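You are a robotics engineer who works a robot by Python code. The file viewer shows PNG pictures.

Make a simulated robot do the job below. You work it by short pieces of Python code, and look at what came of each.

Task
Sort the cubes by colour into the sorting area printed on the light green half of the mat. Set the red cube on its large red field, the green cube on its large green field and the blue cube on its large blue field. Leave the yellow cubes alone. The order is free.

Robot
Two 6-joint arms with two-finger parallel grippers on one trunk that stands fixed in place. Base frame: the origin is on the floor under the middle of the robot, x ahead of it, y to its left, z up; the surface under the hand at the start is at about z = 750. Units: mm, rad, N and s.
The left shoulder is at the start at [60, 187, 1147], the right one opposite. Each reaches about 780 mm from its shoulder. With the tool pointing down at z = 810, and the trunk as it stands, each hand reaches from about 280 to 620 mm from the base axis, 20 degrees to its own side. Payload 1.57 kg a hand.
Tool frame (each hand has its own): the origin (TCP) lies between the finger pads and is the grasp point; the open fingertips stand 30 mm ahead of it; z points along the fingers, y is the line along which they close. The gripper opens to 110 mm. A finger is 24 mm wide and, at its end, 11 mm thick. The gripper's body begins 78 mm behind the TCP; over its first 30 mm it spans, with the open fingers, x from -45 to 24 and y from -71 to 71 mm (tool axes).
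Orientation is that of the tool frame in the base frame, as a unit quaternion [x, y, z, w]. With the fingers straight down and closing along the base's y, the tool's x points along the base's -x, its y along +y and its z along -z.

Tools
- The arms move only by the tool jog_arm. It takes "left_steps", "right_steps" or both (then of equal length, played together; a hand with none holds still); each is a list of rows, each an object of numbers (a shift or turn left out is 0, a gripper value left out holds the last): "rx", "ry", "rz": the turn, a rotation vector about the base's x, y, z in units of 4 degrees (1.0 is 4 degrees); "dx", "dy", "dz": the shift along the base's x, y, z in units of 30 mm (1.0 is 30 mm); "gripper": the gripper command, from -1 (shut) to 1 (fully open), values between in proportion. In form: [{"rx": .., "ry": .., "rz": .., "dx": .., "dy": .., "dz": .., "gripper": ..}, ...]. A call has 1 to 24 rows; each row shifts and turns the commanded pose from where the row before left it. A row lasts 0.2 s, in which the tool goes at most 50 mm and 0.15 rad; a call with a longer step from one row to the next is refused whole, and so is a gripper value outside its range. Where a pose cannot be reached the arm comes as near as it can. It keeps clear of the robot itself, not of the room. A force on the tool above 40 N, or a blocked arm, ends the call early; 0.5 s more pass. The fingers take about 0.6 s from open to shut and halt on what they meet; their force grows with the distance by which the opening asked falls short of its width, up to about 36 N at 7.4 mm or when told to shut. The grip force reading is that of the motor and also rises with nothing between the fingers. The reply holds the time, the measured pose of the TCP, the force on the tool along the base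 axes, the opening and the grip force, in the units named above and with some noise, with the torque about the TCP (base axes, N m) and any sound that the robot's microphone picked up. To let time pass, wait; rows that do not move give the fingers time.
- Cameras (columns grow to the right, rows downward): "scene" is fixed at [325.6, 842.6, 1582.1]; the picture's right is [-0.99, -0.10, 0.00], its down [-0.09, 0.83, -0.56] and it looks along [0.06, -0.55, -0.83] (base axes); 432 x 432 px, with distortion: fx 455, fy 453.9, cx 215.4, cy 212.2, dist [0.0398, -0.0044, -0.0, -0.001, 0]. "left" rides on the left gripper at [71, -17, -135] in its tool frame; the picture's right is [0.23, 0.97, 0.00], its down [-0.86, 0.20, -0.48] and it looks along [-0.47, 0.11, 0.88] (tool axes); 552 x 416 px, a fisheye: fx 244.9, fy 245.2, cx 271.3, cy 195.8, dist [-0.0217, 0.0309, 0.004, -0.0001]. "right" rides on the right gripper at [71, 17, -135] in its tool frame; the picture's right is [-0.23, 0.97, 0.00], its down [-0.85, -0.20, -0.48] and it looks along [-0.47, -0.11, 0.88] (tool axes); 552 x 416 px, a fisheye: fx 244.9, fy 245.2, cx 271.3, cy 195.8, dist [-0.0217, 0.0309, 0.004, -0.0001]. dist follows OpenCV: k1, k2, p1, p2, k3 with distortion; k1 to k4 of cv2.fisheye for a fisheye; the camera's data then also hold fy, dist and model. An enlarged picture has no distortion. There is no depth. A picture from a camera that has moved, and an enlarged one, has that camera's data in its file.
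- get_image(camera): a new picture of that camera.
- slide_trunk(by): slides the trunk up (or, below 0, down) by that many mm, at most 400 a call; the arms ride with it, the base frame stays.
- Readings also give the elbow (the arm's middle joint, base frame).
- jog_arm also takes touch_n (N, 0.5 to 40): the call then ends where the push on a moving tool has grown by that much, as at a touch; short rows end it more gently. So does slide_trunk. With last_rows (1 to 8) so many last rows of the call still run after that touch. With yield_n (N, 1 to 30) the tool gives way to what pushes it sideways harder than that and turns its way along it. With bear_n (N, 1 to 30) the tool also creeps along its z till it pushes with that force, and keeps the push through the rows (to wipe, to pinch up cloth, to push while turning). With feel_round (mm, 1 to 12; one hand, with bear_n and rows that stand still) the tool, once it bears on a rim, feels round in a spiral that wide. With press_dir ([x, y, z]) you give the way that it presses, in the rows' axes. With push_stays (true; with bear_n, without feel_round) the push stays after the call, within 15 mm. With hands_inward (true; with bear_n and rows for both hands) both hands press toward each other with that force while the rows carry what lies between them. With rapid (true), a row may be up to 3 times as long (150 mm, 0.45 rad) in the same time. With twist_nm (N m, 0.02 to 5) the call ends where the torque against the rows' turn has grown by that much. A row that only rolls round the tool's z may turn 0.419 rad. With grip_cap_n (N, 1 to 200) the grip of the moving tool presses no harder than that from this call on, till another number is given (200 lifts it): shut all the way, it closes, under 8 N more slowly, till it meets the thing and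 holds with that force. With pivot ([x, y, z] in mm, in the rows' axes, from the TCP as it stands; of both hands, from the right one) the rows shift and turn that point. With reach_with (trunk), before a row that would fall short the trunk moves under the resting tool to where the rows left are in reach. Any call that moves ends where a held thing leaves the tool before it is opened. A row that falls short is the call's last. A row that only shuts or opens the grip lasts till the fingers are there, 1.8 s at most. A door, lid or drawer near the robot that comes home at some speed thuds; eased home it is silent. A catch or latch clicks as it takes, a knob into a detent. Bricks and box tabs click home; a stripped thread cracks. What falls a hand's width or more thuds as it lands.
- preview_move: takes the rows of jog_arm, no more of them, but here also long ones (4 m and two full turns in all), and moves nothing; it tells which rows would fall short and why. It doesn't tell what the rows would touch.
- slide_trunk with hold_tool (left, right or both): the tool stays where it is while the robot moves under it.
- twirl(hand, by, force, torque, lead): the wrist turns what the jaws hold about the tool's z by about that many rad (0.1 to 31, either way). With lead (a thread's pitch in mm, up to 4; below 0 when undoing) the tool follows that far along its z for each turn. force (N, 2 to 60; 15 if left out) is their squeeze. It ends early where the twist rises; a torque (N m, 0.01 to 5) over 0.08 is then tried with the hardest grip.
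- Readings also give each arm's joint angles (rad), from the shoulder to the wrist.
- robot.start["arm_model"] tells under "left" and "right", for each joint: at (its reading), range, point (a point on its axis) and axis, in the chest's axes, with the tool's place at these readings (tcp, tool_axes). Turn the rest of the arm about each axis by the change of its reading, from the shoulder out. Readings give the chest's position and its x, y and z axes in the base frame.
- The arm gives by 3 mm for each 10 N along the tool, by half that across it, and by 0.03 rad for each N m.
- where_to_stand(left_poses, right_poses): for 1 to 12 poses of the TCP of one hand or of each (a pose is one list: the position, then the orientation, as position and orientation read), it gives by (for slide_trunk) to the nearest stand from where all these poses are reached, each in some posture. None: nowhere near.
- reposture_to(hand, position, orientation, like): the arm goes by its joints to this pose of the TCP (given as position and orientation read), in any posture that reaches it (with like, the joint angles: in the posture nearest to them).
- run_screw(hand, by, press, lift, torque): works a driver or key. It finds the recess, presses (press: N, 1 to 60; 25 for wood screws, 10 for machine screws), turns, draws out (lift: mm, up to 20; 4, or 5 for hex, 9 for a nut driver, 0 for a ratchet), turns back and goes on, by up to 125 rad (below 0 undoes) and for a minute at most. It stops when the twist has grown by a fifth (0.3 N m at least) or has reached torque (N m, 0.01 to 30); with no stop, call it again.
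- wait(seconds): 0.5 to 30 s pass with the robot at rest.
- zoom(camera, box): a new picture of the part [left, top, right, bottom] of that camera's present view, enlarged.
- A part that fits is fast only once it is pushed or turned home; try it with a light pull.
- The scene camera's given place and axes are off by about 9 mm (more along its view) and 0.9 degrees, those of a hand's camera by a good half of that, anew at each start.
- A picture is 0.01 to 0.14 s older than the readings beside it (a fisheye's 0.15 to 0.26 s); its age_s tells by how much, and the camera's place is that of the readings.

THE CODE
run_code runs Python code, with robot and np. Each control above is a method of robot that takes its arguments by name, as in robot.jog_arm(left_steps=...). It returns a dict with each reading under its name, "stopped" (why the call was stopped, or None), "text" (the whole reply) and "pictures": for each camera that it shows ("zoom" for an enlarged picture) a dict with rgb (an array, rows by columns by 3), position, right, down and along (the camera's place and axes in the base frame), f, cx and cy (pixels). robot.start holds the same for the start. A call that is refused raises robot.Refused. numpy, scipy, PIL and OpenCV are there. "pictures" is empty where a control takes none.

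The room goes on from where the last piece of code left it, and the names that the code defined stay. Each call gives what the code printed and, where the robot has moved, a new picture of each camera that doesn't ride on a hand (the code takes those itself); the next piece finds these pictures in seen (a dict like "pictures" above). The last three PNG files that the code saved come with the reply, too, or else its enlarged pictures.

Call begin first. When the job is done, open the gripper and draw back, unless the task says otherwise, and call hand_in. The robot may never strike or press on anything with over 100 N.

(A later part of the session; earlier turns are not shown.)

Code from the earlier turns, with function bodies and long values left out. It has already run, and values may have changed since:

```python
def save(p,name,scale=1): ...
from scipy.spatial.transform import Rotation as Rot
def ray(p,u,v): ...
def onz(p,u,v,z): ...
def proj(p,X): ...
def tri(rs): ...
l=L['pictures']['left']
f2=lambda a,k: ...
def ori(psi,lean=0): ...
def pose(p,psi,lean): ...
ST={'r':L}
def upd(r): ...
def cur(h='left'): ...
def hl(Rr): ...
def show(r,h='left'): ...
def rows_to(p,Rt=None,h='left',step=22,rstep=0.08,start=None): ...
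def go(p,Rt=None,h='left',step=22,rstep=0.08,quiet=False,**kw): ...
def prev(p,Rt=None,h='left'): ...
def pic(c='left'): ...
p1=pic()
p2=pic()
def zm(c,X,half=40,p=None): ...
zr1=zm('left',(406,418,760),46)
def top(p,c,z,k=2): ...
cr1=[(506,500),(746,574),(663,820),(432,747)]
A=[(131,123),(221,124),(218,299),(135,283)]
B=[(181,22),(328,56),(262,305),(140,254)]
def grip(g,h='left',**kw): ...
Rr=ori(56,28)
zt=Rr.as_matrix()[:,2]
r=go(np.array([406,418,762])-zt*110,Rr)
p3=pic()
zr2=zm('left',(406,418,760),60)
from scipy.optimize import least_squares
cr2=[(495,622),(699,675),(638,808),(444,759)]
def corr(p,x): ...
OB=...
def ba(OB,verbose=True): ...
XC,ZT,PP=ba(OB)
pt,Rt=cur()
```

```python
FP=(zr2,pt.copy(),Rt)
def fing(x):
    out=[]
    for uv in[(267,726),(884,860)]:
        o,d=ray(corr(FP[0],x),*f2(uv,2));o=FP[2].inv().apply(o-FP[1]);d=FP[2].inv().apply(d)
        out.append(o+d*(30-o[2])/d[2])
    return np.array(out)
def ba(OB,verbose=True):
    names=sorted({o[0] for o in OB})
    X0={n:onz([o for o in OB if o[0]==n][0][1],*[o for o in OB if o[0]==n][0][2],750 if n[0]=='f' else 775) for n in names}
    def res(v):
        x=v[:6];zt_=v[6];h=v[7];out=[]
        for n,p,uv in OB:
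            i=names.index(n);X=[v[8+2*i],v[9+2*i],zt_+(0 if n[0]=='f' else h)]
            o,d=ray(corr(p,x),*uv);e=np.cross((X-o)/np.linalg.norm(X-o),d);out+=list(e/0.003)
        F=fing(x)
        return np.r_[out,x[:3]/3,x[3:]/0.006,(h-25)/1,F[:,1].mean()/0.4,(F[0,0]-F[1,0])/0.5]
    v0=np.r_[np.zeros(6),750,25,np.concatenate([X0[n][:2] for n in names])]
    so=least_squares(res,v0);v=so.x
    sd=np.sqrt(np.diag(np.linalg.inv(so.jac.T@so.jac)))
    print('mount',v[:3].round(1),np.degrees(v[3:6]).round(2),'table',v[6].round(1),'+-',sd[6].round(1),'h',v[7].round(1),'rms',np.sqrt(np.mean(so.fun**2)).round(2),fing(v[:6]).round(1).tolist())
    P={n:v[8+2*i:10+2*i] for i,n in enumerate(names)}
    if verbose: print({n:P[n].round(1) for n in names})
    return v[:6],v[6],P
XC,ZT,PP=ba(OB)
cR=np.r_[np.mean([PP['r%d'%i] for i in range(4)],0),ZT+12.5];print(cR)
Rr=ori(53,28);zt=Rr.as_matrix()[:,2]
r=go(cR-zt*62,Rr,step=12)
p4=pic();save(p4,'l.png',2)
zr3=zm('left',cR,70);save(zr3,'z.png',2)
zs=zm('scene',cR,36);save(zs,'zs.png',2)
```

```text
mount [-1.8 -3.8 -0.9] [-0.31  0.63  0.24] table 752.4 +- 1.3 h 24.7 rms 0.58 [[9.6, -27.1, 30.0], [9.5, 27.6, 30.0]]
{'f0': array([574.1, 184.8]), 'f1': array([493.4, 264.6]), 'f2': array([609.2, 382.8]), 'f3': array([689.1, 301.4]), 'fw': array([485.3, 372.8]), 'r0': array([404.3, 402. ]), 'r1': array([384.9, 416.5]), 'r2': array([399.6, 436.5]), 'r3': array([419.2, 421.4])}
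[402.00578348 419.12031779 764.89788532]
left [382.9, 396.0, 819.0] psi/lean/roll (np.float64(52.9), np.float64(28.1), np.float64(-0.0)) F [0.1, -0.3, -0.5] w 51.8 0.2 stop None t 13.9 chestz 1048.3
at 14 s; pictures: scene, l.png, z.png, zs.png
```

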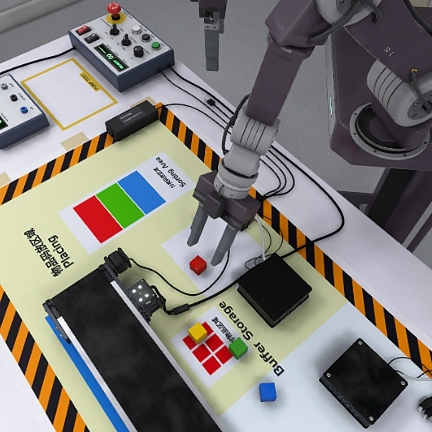

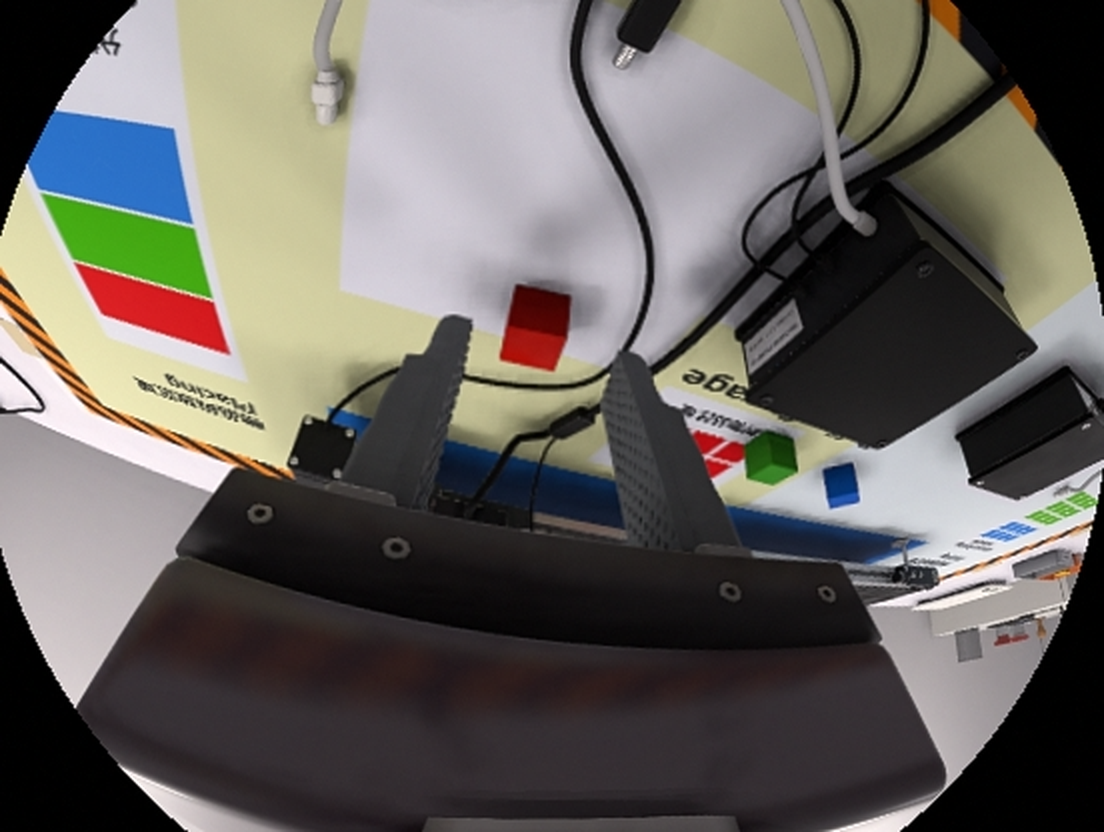

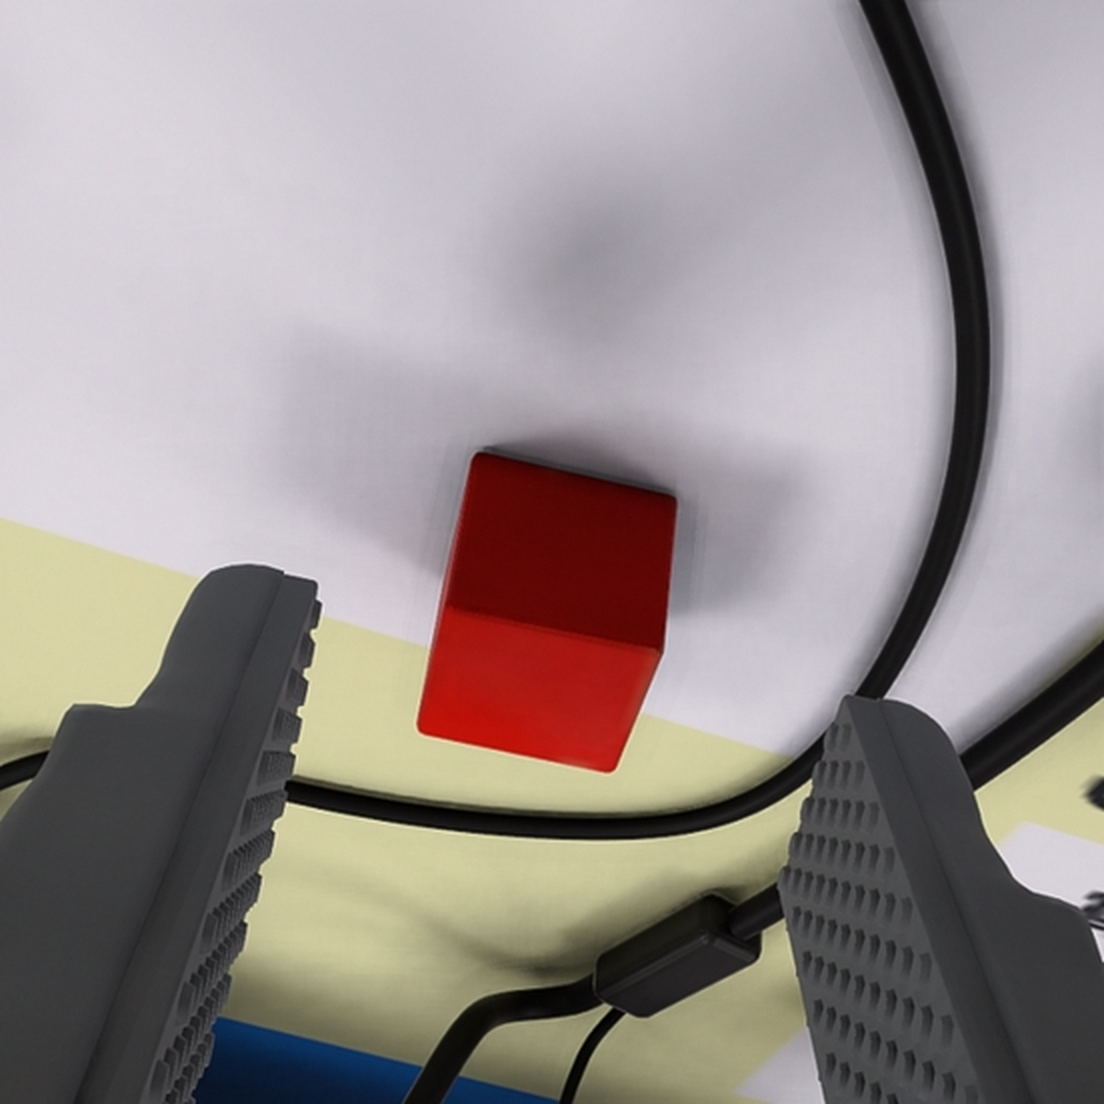

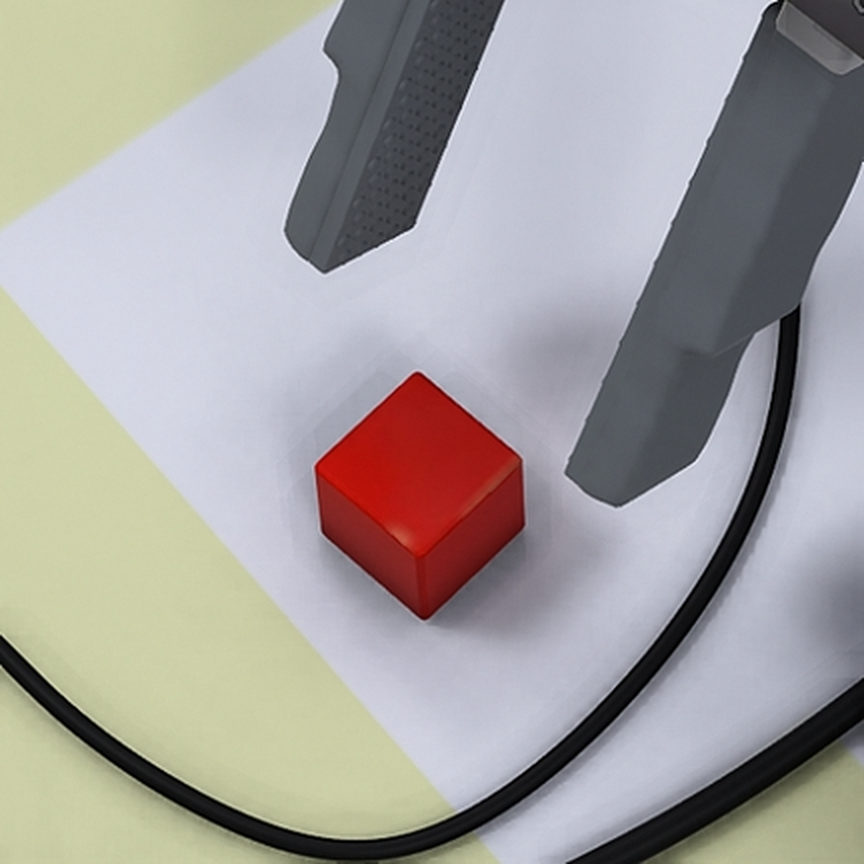

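```python
cr3=[(447,606),(664,650),(614,775),(414,733)]
for i,a in enumerate(cr3): OB.append(('r%d'%i,zr3,f2(a,2)))
OB+=[('fw',p4,f2((341,289),2)),('f1',p4,f2((173,128),2)),('f2',p4,f2((229,353),2)),('f3',p4,f2((102,316),2))]
XC,ZT,PP=ba(OB)
P=top(corr(zr3,XC),cr3,ZT+25)
cR=np.r_[P.mean(0)[:2],ZT+12.5]
def fields(PP):
    a=(PP['f0']+PP['f1'])/2;b=(PP['f2']+PP['f3'])/2
    return {n:a+(b-a)*t for n,t in(('blue',0.162),('green',0.5),('red',0.838))}
FC=fields(PP);print(FC)
Rp=ori(45,28);zp=Rp.as_matrix()[:,2]
for dz in(0,40,70):
    tp=np.r_[FC['red'],ZT+12.5+dz]-25*zp
    print(tp,robot.where_to_stand(left_poses=[list(map(float,tp))+list(map(float,Rp.as_quat()))])['text']);prev(tp,Rp)
tg=cR-25*zt;print(tg)
r=go(tg-zt*8,Rr,step=5,touch_n=3)
zr4=zm('left',cR,70);save(zr4,'z.png',2)
zs=zm('scene',cR,36);save(zs,'zs.png',2)
```

```text
mount [-0.5 -6.1  1.5] [-0.35  0.37  0.14] table 751.6 +- 1.2 h 24.7 rms 0.63 [[11.6, -26.5, 30.0], [11.6, 27.1, 30.0]]
{'f0': array([573.1, 184.7]), 'f1': array([492.3, 264.4]), 'f2': array([607.9, 381.5]), 'f3': array([688.3, 301.1]), 'fw': array([484.4, 372.1]), 'r0': array([404.1, 401. ]), 'r1': array([384.8, 415.2]), 'r2': array([399.5, 435. ]), 'r3': array([419., 420.])}
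[402.1 417.4 776.6] [24.1 24.5 24.5 23.9] [54.  53.  52.6 51.9]
{'blue': array([551.40444315, 243.48019496]), 'green': array([590.41419706, 282.94646407]), 'red': array([629.42395097, 322.41273317])}
[621.12478783 314.11357003 786.16667901] by: 0.0
every row is in reach
[621.12478783 314.11357003 826.16667901] by: 0.0
every row is in reach
[621.12478783 314.11357003 856.16667901] by: 0.0
every row is in reach
[395.0817791  408.02549816 786.16667901]
left [393.2, 407.8, 792.4] psi/lean/roll (np.float64(53.0), np.float64(28.1), np.float64(0.1)) F [-0.1, 0.3, -0.3] w 51.8 0.1 stop None t 16.4 chestz 1048.3
at 16 s; pictures: scene, z.png, zs.png
```

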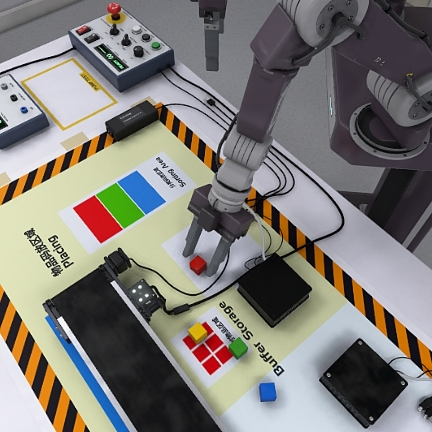

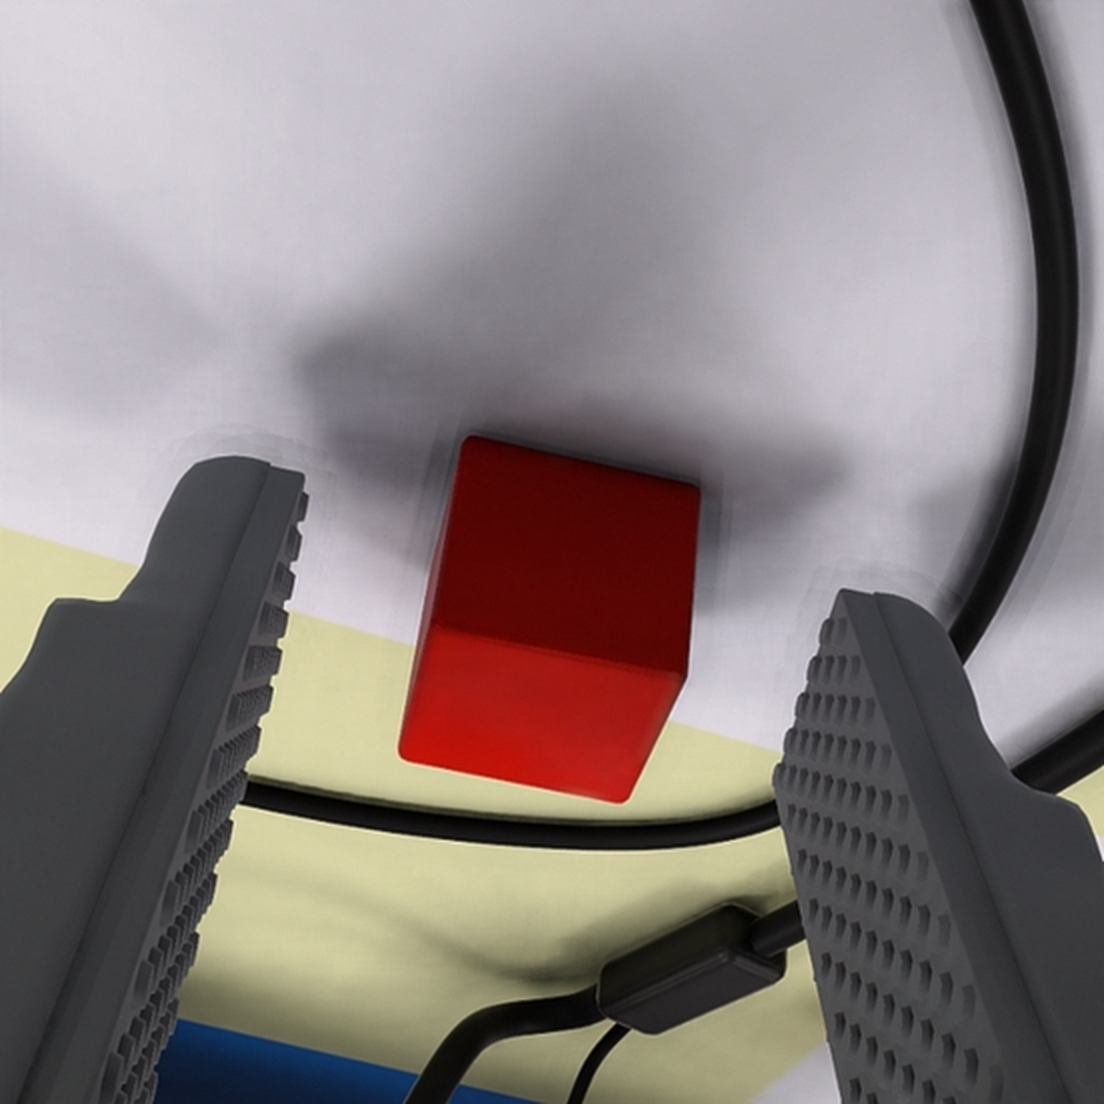

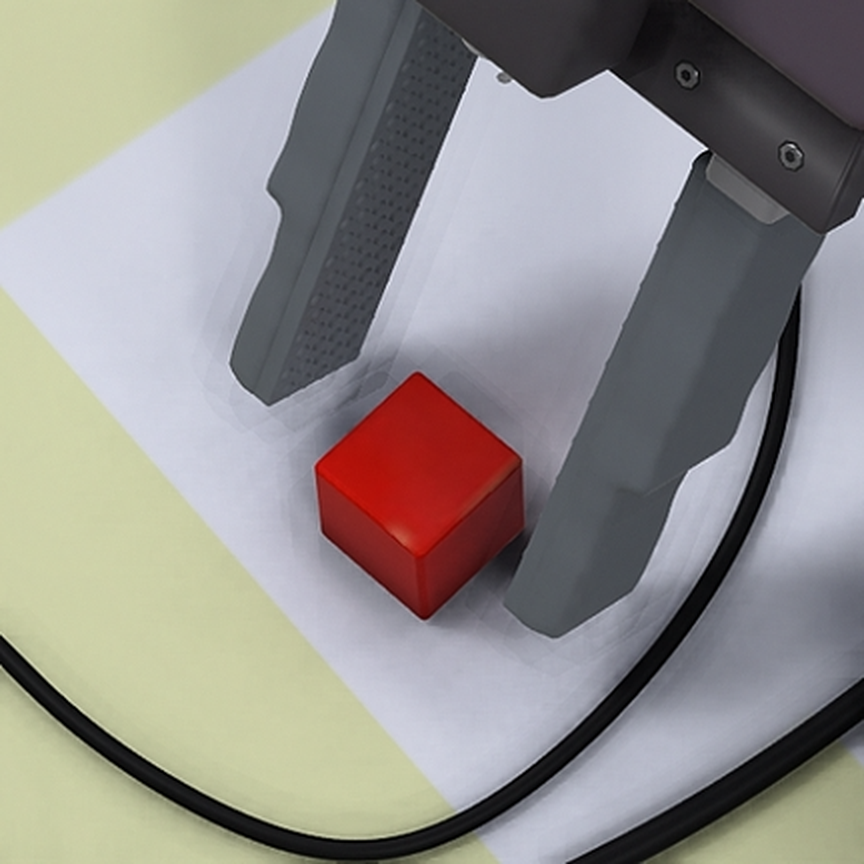

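```python
r=go(tg+[0.5,1,2],Rr,step=3,touch_n=2.5)
if not r['stopped']:
    p,_=cur()
    r=go([p[0],p[1],778],None,step=1.2,touch_n=2.5)
print(r['text'][:400])
r=upd(robot.wait(seconds=0.5));show(r)
zs=zm('scene',cR,36);save(zs,'zs.png',2)
```

```text
left [395.4, 407.3, 788.7] psi/lean/roll (np.float64(52.9), np.float64(27.7), np.float64(-0.5)) F [-0.5, -0.3, 0.7] w 51.8 0.0 stop None t 17.3 chestz 1048.3
left [394.6, 407.3, 783.0] psi/lean/roll (np.float64(53.0), np.float64(27.7), np.float64(-0.2)) F [-0.1, 0.2, 1.1] w 51.8 0.0 stop stopped in row 8 (left hand): the force on the tool changed by as much as was asked; the commanded pose now lies on the row's line, as far along as the tool got t 19.3 chestz 1048.3
clock: 19.3
left_position: [394.6, 407.3, 783.0]
left_orientation: [-0.434, 0.869, 0.105, 0.215]
left_wrist_force: [-0.1, 0.2, 1.1]
left_ft_torque: [0.03, 0.06, 0.02]
left_grip_width: 51.8
left_finger_force: 0.0
left_joint angles: [0.454, 0.728, 0.0, 2.225, -2.442, 0.326, 2.892]
left_elbow: [249.2, 283.5, 1238.0]
right_position: [406.8, 28.1, 1003.7]
right_orientation: [-0.001, 1.0, -0.001, -0.001
left [394.6, 407.3, 783.0] psi/lean/roll (np.float64(53.0), np.float64(27.7), np.float64(-0.2)) F [-0.4, 0.9, 1.0] w 51.8 0.4 stop None t 19.8 chestz 1048.3
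at 20 s; pictures: scene, zs.png
```

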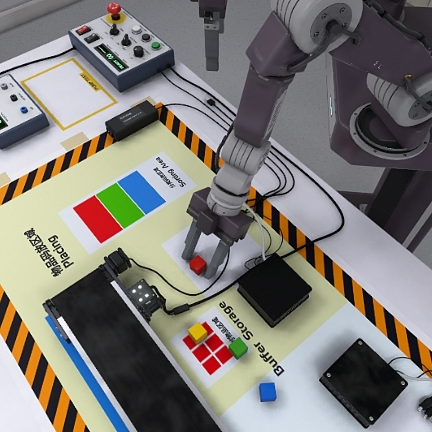

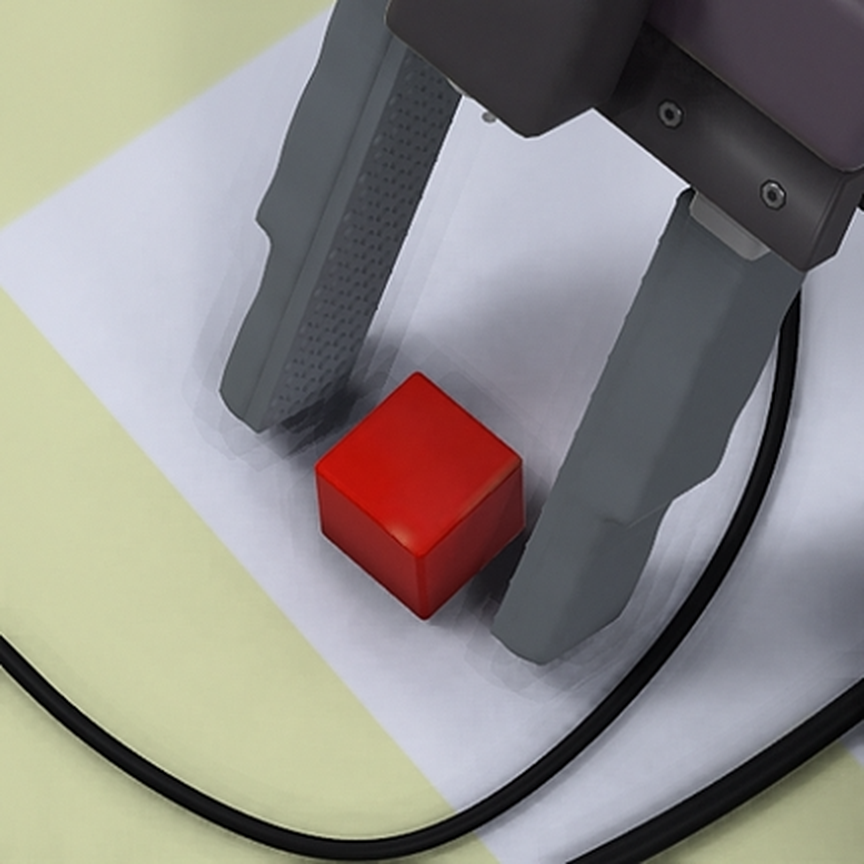

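```python
ZT=751.3
r=go([396.3,409.5,786],Rr,step=3)
r=grip(-1,grip_cap_n=18)
r=upd(robot.wait(seconds=0.5));show(r)
gR=cur()
zs=zm('scene',cR,36);save(zs,'zs.png',2)
if 20<r['left_grip_width']<28:
    r=go(gR[0]+[0,0,15],None,step=5)
    r=go(gR[0]+[0,0,75],None,step=15)
    p5=pic();save(p5,'l.png',2)
    pt,Rt=cur();zr5=zm('left',pt+Rt.apply([0,0,25]),70);save(zr5,'z.png',2)
```

```text
left [397.2, 409.5, 785.5] psi/lean/roll (np.float64(52.9), np.float64(28.1), np.float64(0.1)) F [0.4, -0.3, -0.1] w 51.9 0.0 stop None t 20.5 chestz 1048.3
left [397.1, 409.6, 785.7] psi/lean/roll (np.float64(53.0), np.float64(28.3), np.float64(0.1)) F [0.2, 0.2, 1.0] w 23.9 17.3 stop None t 22.9 chestz 1048.3
left [397.1, 409.6, 785.7] psi/lean/roll (np.float64(53.0), np.float64(28.3), np.float64(0.1)) F [0.2, -0.1, 0.7] w 23.9 17.3 stop None t 23.4 chestz 1048.3
left [396.4, 409.2, 800.8] psi/lean/roll (np.float64(52.9), np.float64(27.9), np.float64(0.1)) F [0.3, -0.7, -0.9] w 23.9 17.0 stop None t 24.5 chestz 1048.3
left [397.4, 407.8, 863.6] psi/lean/roll (np.float64(52.9), np.float64(28.1), np.float64(0.1)) F [0.6, -0.8, -0.5] w 23.9 16.6 stop None t 25.9 chestz 1048.3
at 26 s; pictures: scene, zs.png, l.png, z.png
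```

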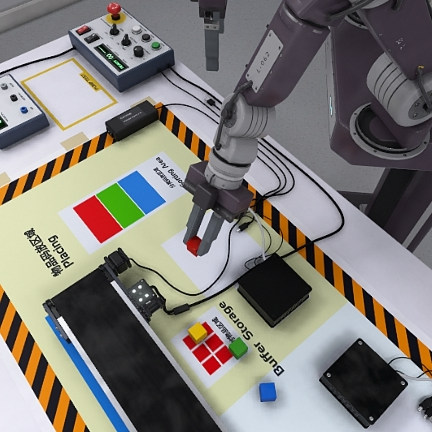

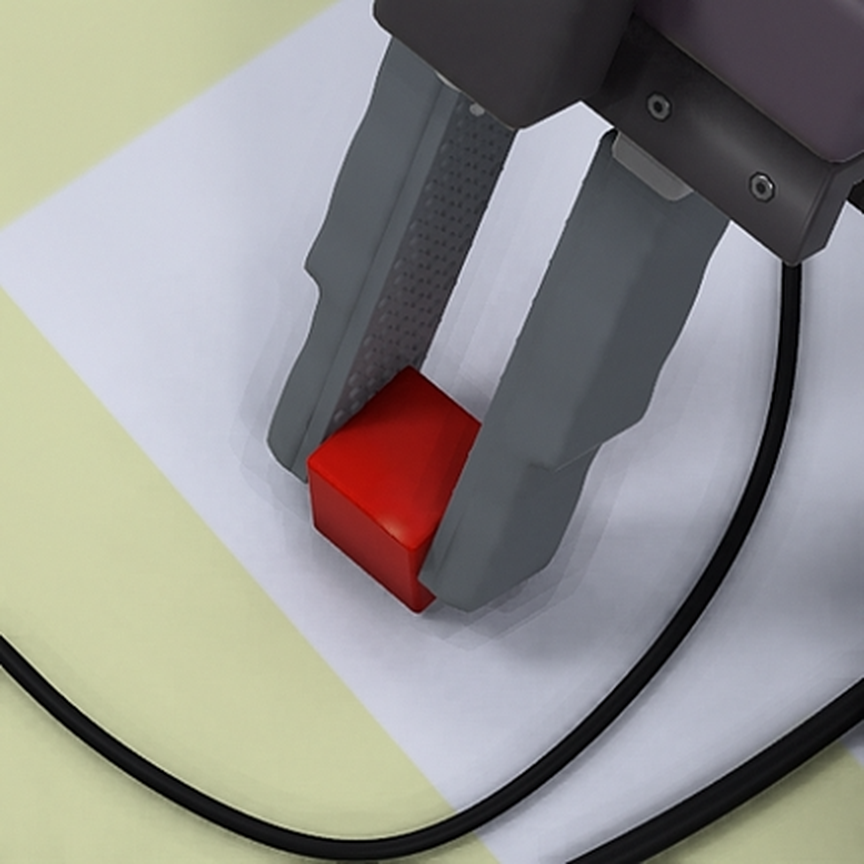

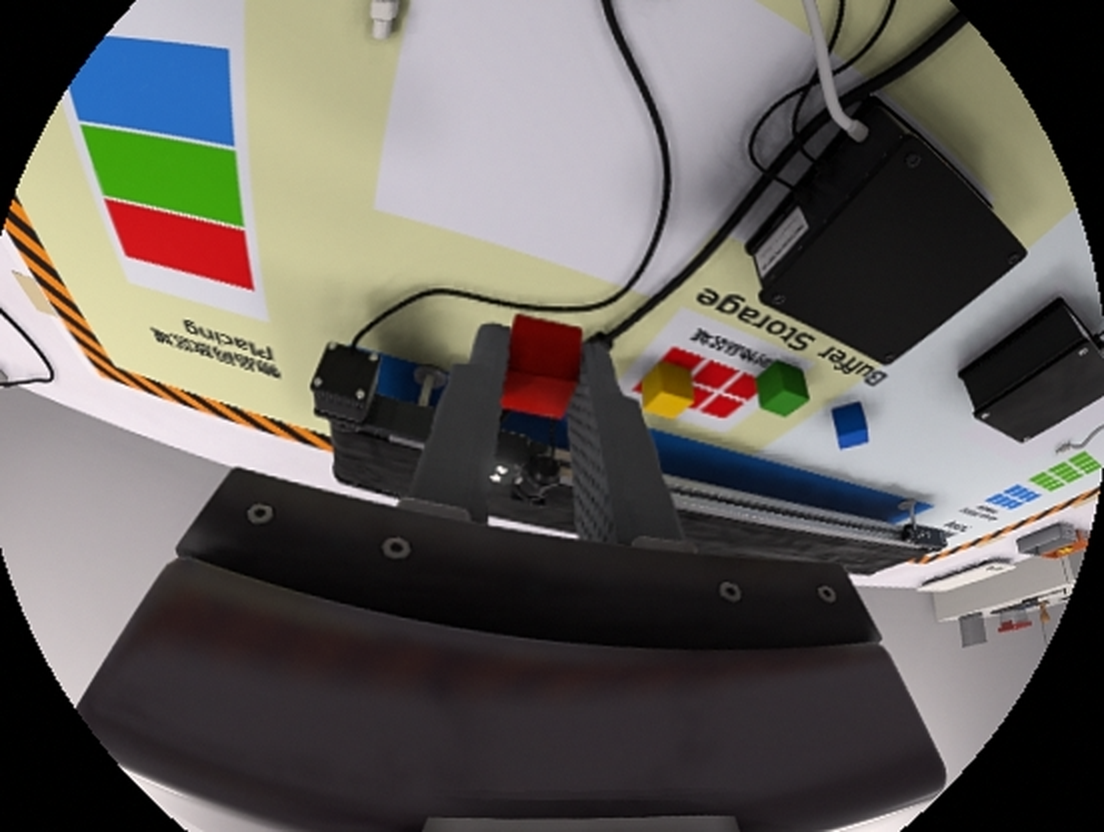

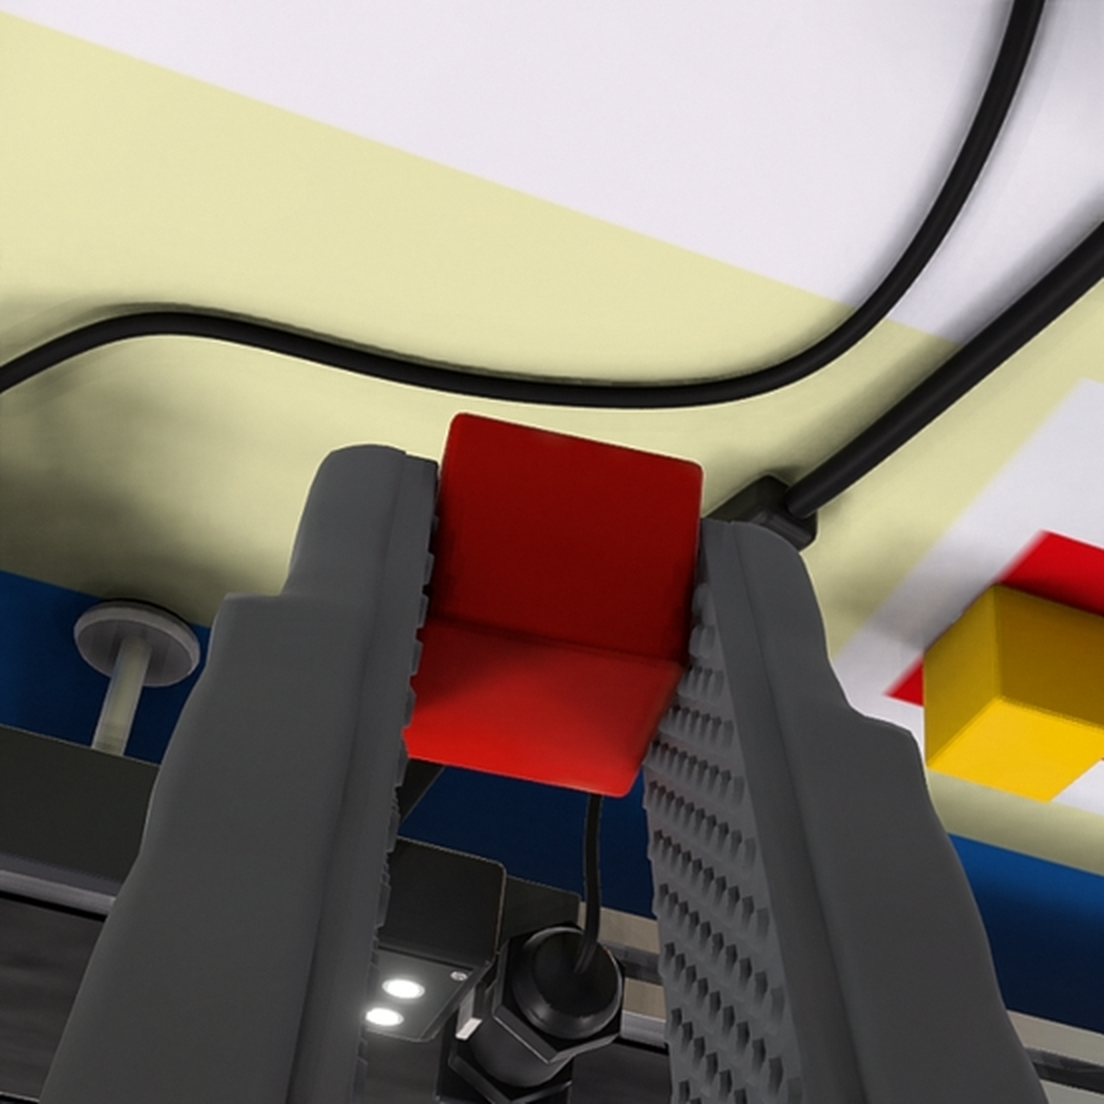

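```python
offR=gR[1].inv().apply(np.r_[402.6,417.0,ZT+12.5]-gR[0]);print(offR)
Rp=ori(45,28.2)
tp=np.r_[FC['red'],ZT+12.5]-Rp.apply(offR);print(tp)
print(ST['r']['left_joint angles'])
prev((530,310,865),Rp)
r=go((530,310,865),Rp,step=12);print(r['left_joint angles'])
if not r['stopped']:
    prev(tp+[0,0,40],Rp)
    r=go(tp+[0,0,40],Rp,step=12);print(r['left_joint angles'])
p6=pic();save(p6,'l.png',2)
zs=zm('scene',np.r_[FC['red'],ZT],50);save(zs,'zs.png',2)
pr=robot.get_image(camera='right')['pictures']['right'];save(pr,'r.png',2)
```

```text
[2.25281732e+00 1.08299522e-02 2.36546971e+01]
[622.93143821 315.90490455 785.7115368 ]
[0.449, 0.463, 0.0, 2.231, -1.545, 0.218, 1.97]
every row is in reach
left [529.5, 312.3, 863.6] psi/lean/roll (np.float64(45.3), np.float64(28.5), np.float64(-0.2)) F [0.2, 0.5, -0.2] w 23.9 16.7 stop None t 30.5 chestz 1048.3
[0.106, 0.668, 0.0, 1.789, -0.846, 0.412, 1.426]
every row is in reach
left [622.2, 315.5, 824.9] psi/lean/roll (np.float64(44.9), np.float64(28.2), np.float64(-0.2)) F [0.5, 0.4, -1.2] w 23.9 16.9 stop None t 32.8 chestz 1047.7
[0.096, 1.028, 0.0, 1.201, -0.565, 0.593, 1.11]
at 33 s; pictures: scene, l.png, zs.png, r.png
```

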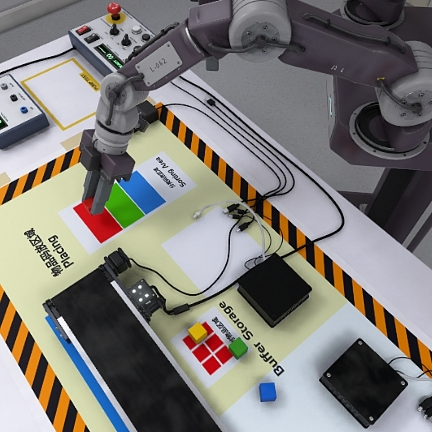

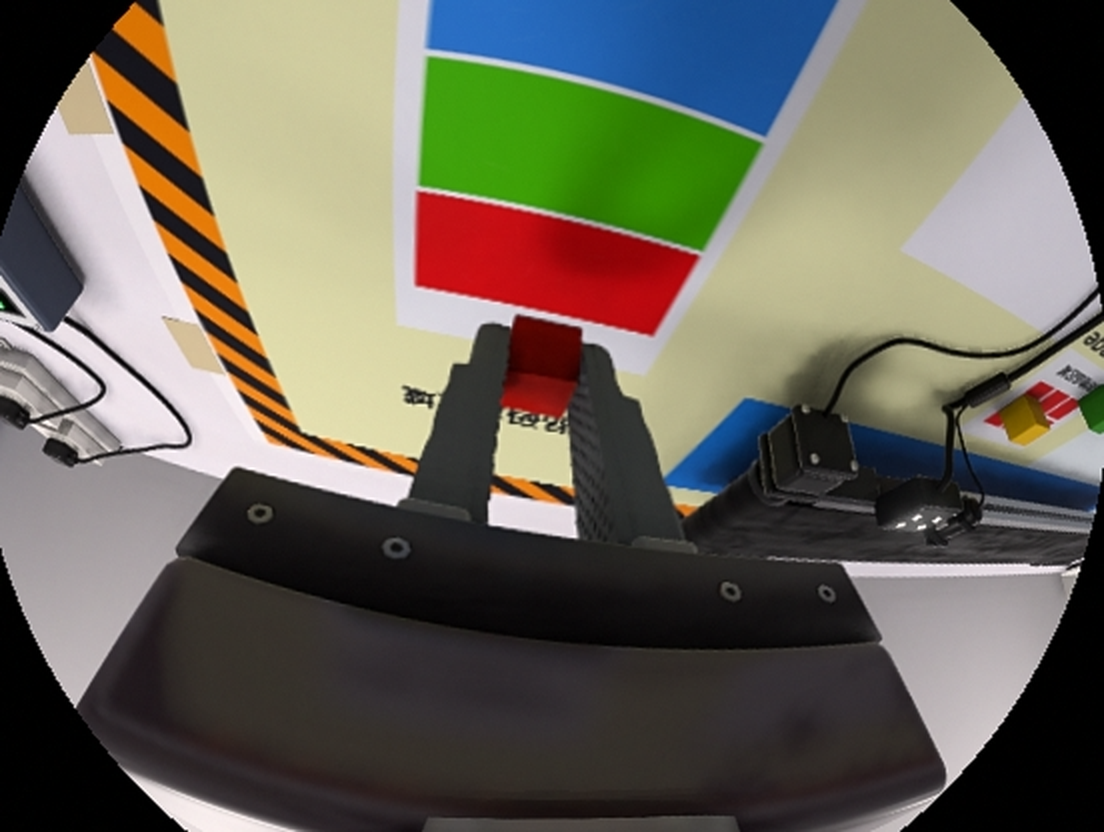

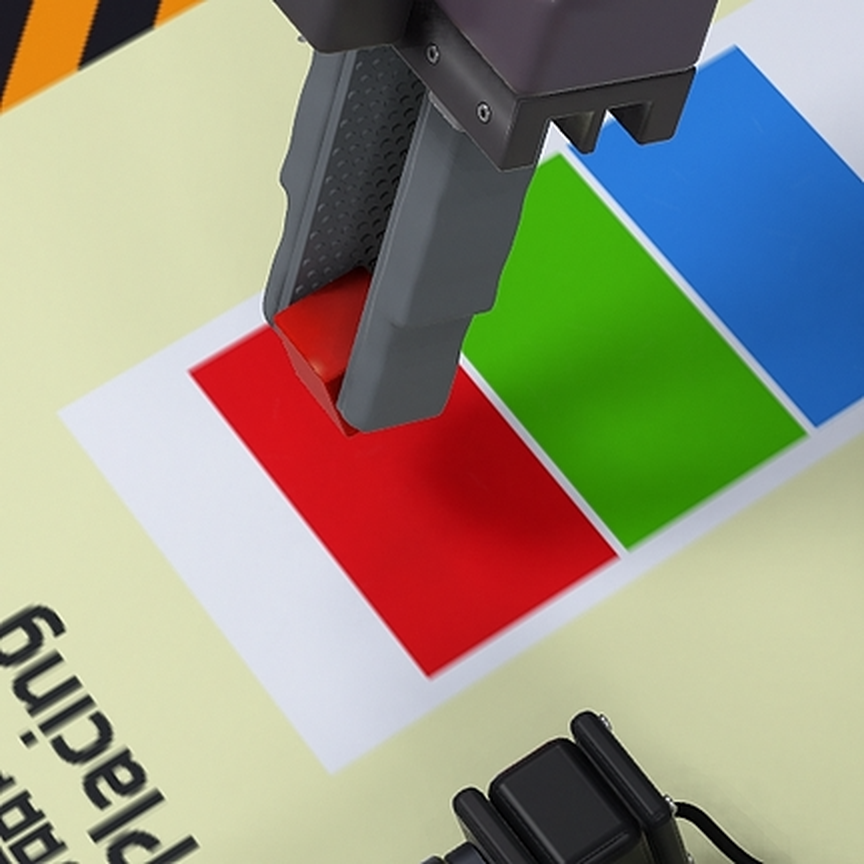

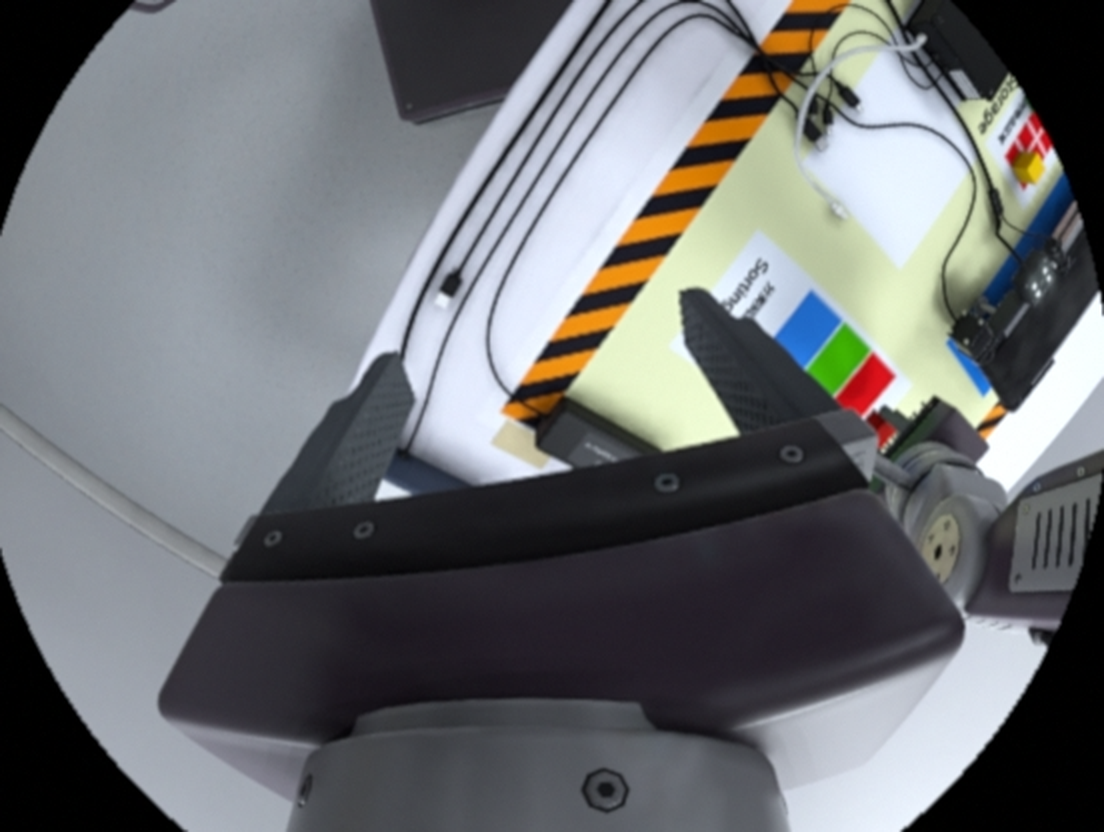

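```python
q=corr(p6,XC)
PR=top(q,[(417,190),(700,255),(655,336),(415,285)],ZT)
PG=top(q,[(428,56),(763,142),(703,251),(418,185)],ZT)
FC['red']=PR.mean(0)[:2];FC['green']=PG.mean(0)[:2];FC['blue']=2*FC['green']-FC['red'];print(FC)
tp=np.r_[FC['red'],ZT+12.5]-Rp.apply(offR);print(tp)
r=go(tp+[0,0,8],Rp,step=8)
r=go(tp+[0,0,-4],Rp,step=1.2,touch_n=2.5)
r=upd(robot.wait(seconds=0.5));show(r)
zs=zm('scene',np.r_[FC['red'],ZT],50);save(zs,'zs.png',2)
pt,Rt=cur();zz=zm('left',pt+Rt.apply([0,0,25]),110);save(zz,'z.png',2)
```

```text
[631.7 320.3 751.3] [114.4  53.7 115.6  53.7] [45.3 46.4 45.3 45.1]
[592.3 280.8 751.3] [113.4  53.3 114.4  52.9] [45.4 45.5 45.2 44.5]
{'blue': array([552.90491786, 241.32579223]), 'green': array([592.32241778, 280.81006396]), 'red': array([631.73991769, 320.29433569])}
[625.24740494 313.78650708 785.7115368 ]
left [625.5, 313.4, 793.4] psi/lean/roll (np.float64(44.8), np.float64(28.0), np.float64(-0.0)) F [0.1, 1.1, -0.6] w 23.9 17.2 stop None t 34.7 chestz 1047.7
left [625.3, 313.2, 786.3] psi/lean/roll (np.float64(44.9), np.float64(28.2), np.float64(-0.1)) F [0.8, -0.4, 0.5] w 23.9 17.1 stop stopped in row 9 (left hand): the force on the tool changed by as much as was asked; the commanded pose now lies on the row's line, as far along as the tool got t 37.1 chestz 1047.7
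left [625.2, 313.1, 786.3] psi/lean/roll (np.float64(44.8), np.float64(28.0), np.float64(-0.0)) F [0.0, -0.2, 0.8] w 23.9 16.9 stop None t 37.6 chestz 1047.7
at 38 s; pictures: scene, zs.png, z.png
```

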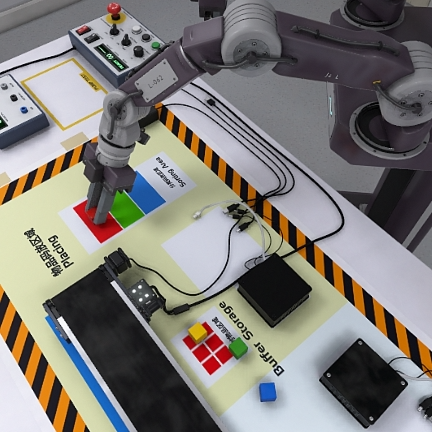

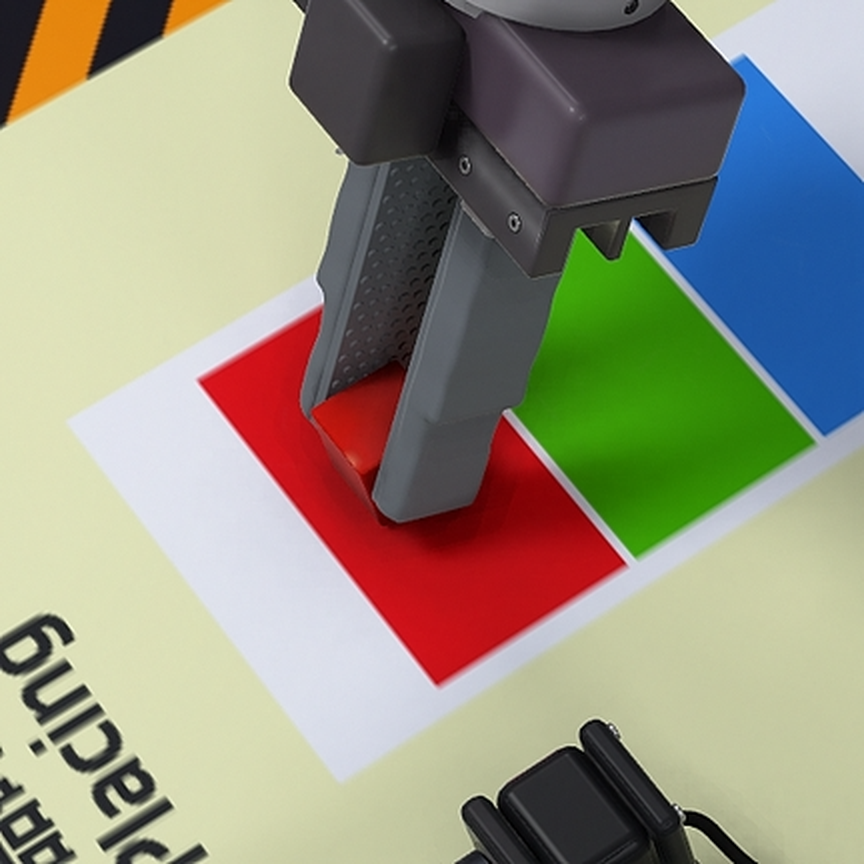

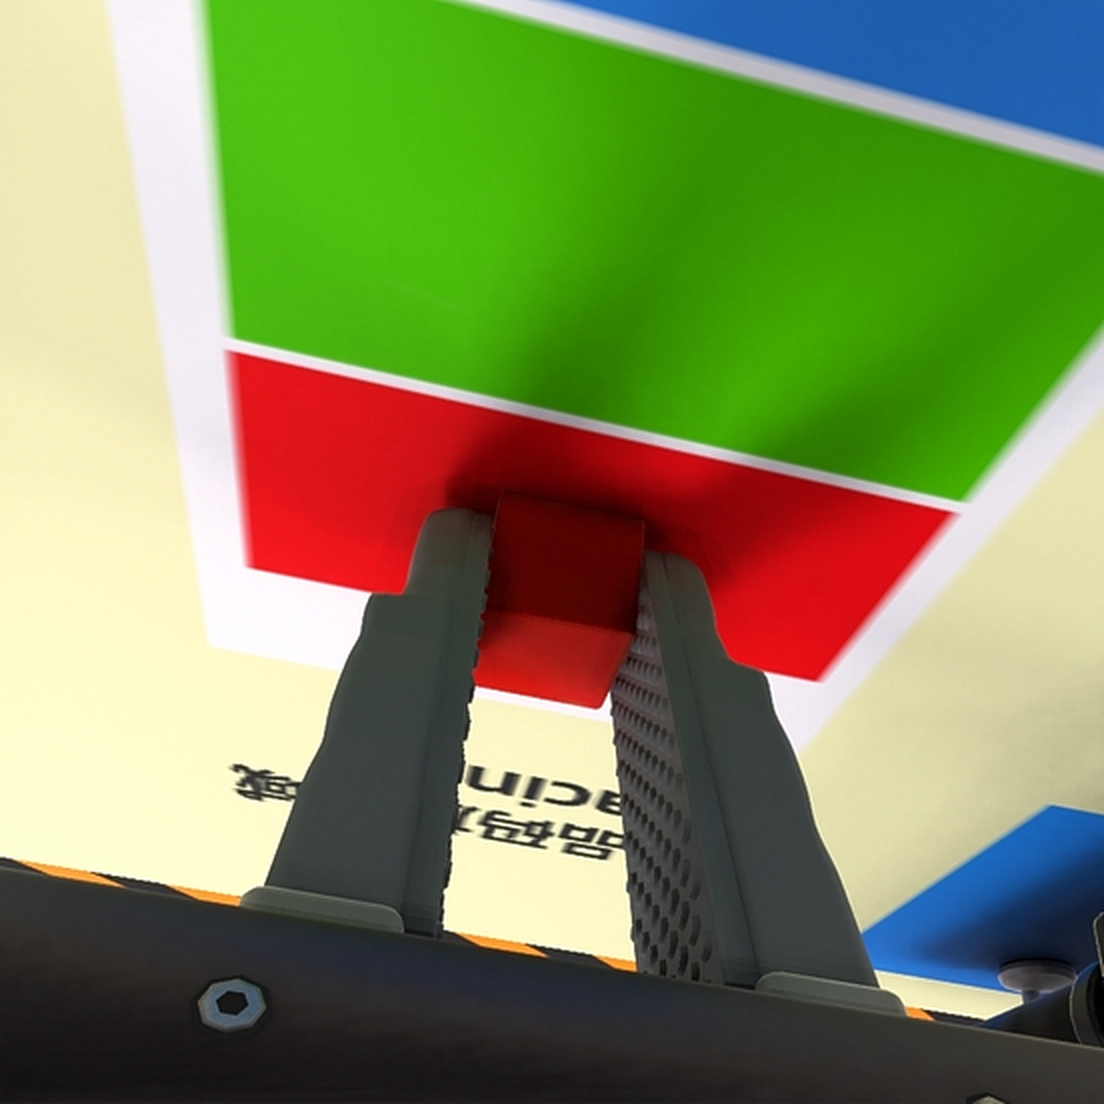

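```python
def release():
    r=upd(robot.jog_arm(left_steps=[dict(gripper=g) for g in(-0.5,-0.4,-0.25,-0.1,-0.05)]+[dict(),dict()]));show(r)
    p,Rt=cur()
    r=go(p-Rt.apply([0,0,15])+[0,0,5],None,step=7)
    r=go(p-Rt.apply([0,0,50])+[0,0,45],None,step=15)
    return r
release()
zz=zm('left',np.r_[FC['red'],ZT],100,pic());save(zz,'z1.png',2)
Rg=ori(44,15);zg=Rg.as_matrix()[:,2]
cG=np.array([312,577,ZT+12.5])
tp=np.r_[FC['green'],ZT+12.5]-23*zg;prev(tp,Rg)
r=go((500,330,900),ori(45,15),step=20)
prev(cG-zg*120,Rg)
r=go(cG-zg*120,Rg,step=20);print(r['left_joint angles'])
p7=pic();save(p7,'l.png',2)
zg1=zm('left',cG,60);save(zg1,'z.png',2)
```

```text
left [626.1, 313.0, 786.4] psi/lean/roll (np.float64(44.9), np.float64(28.1), np.float64(0.4)) F [-0.2, 0.6, 0.8] w 52.1 0.3 stop None t 39.4 chestz 1047.7
left [623.4, 308.7, 804.0] psi/lean/roll (np.float64(44.9), np.float64(28.1), np.float64(0.4)) F [0.0, 0.5, 0.7] w 52.1 0.0 stop None t 40.4 chestz 1047.7
left [607.6, 296.7, 876.6] psi/lean/roll (np.float64(44.9), np.float64(28.1), np.float64(0.4)) F [0.2, -0.4, 0.2] w 52.1 0.0 stop None t 42.1 chestz 1047.7
every row is in reach
left [499.2, 329.8, 899.0] psi/lean/roll (np.float64(44.8), np.float64(14.9), np.float64(-0.3)) F [-0.5, 0.2, -0.3] w 52.1 0.0 stop None t 44.4 chestz 1047.7
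every row is in reach
left [289.5, 555.6, 879.9] psi/lean/roll (np.float64(44.2), np.float64(15.4), np.float64(-0.2)) F [-0.8, 0.2, 0.3] w 52.1 0.1 stop None t 48.2 chestz 1048.8
[1.054, 0.534, 0.0, 1.861, 0.159, 0.492, -0.414]
at 49 s; pictures: scene, z1.png, l.png, z.png
```

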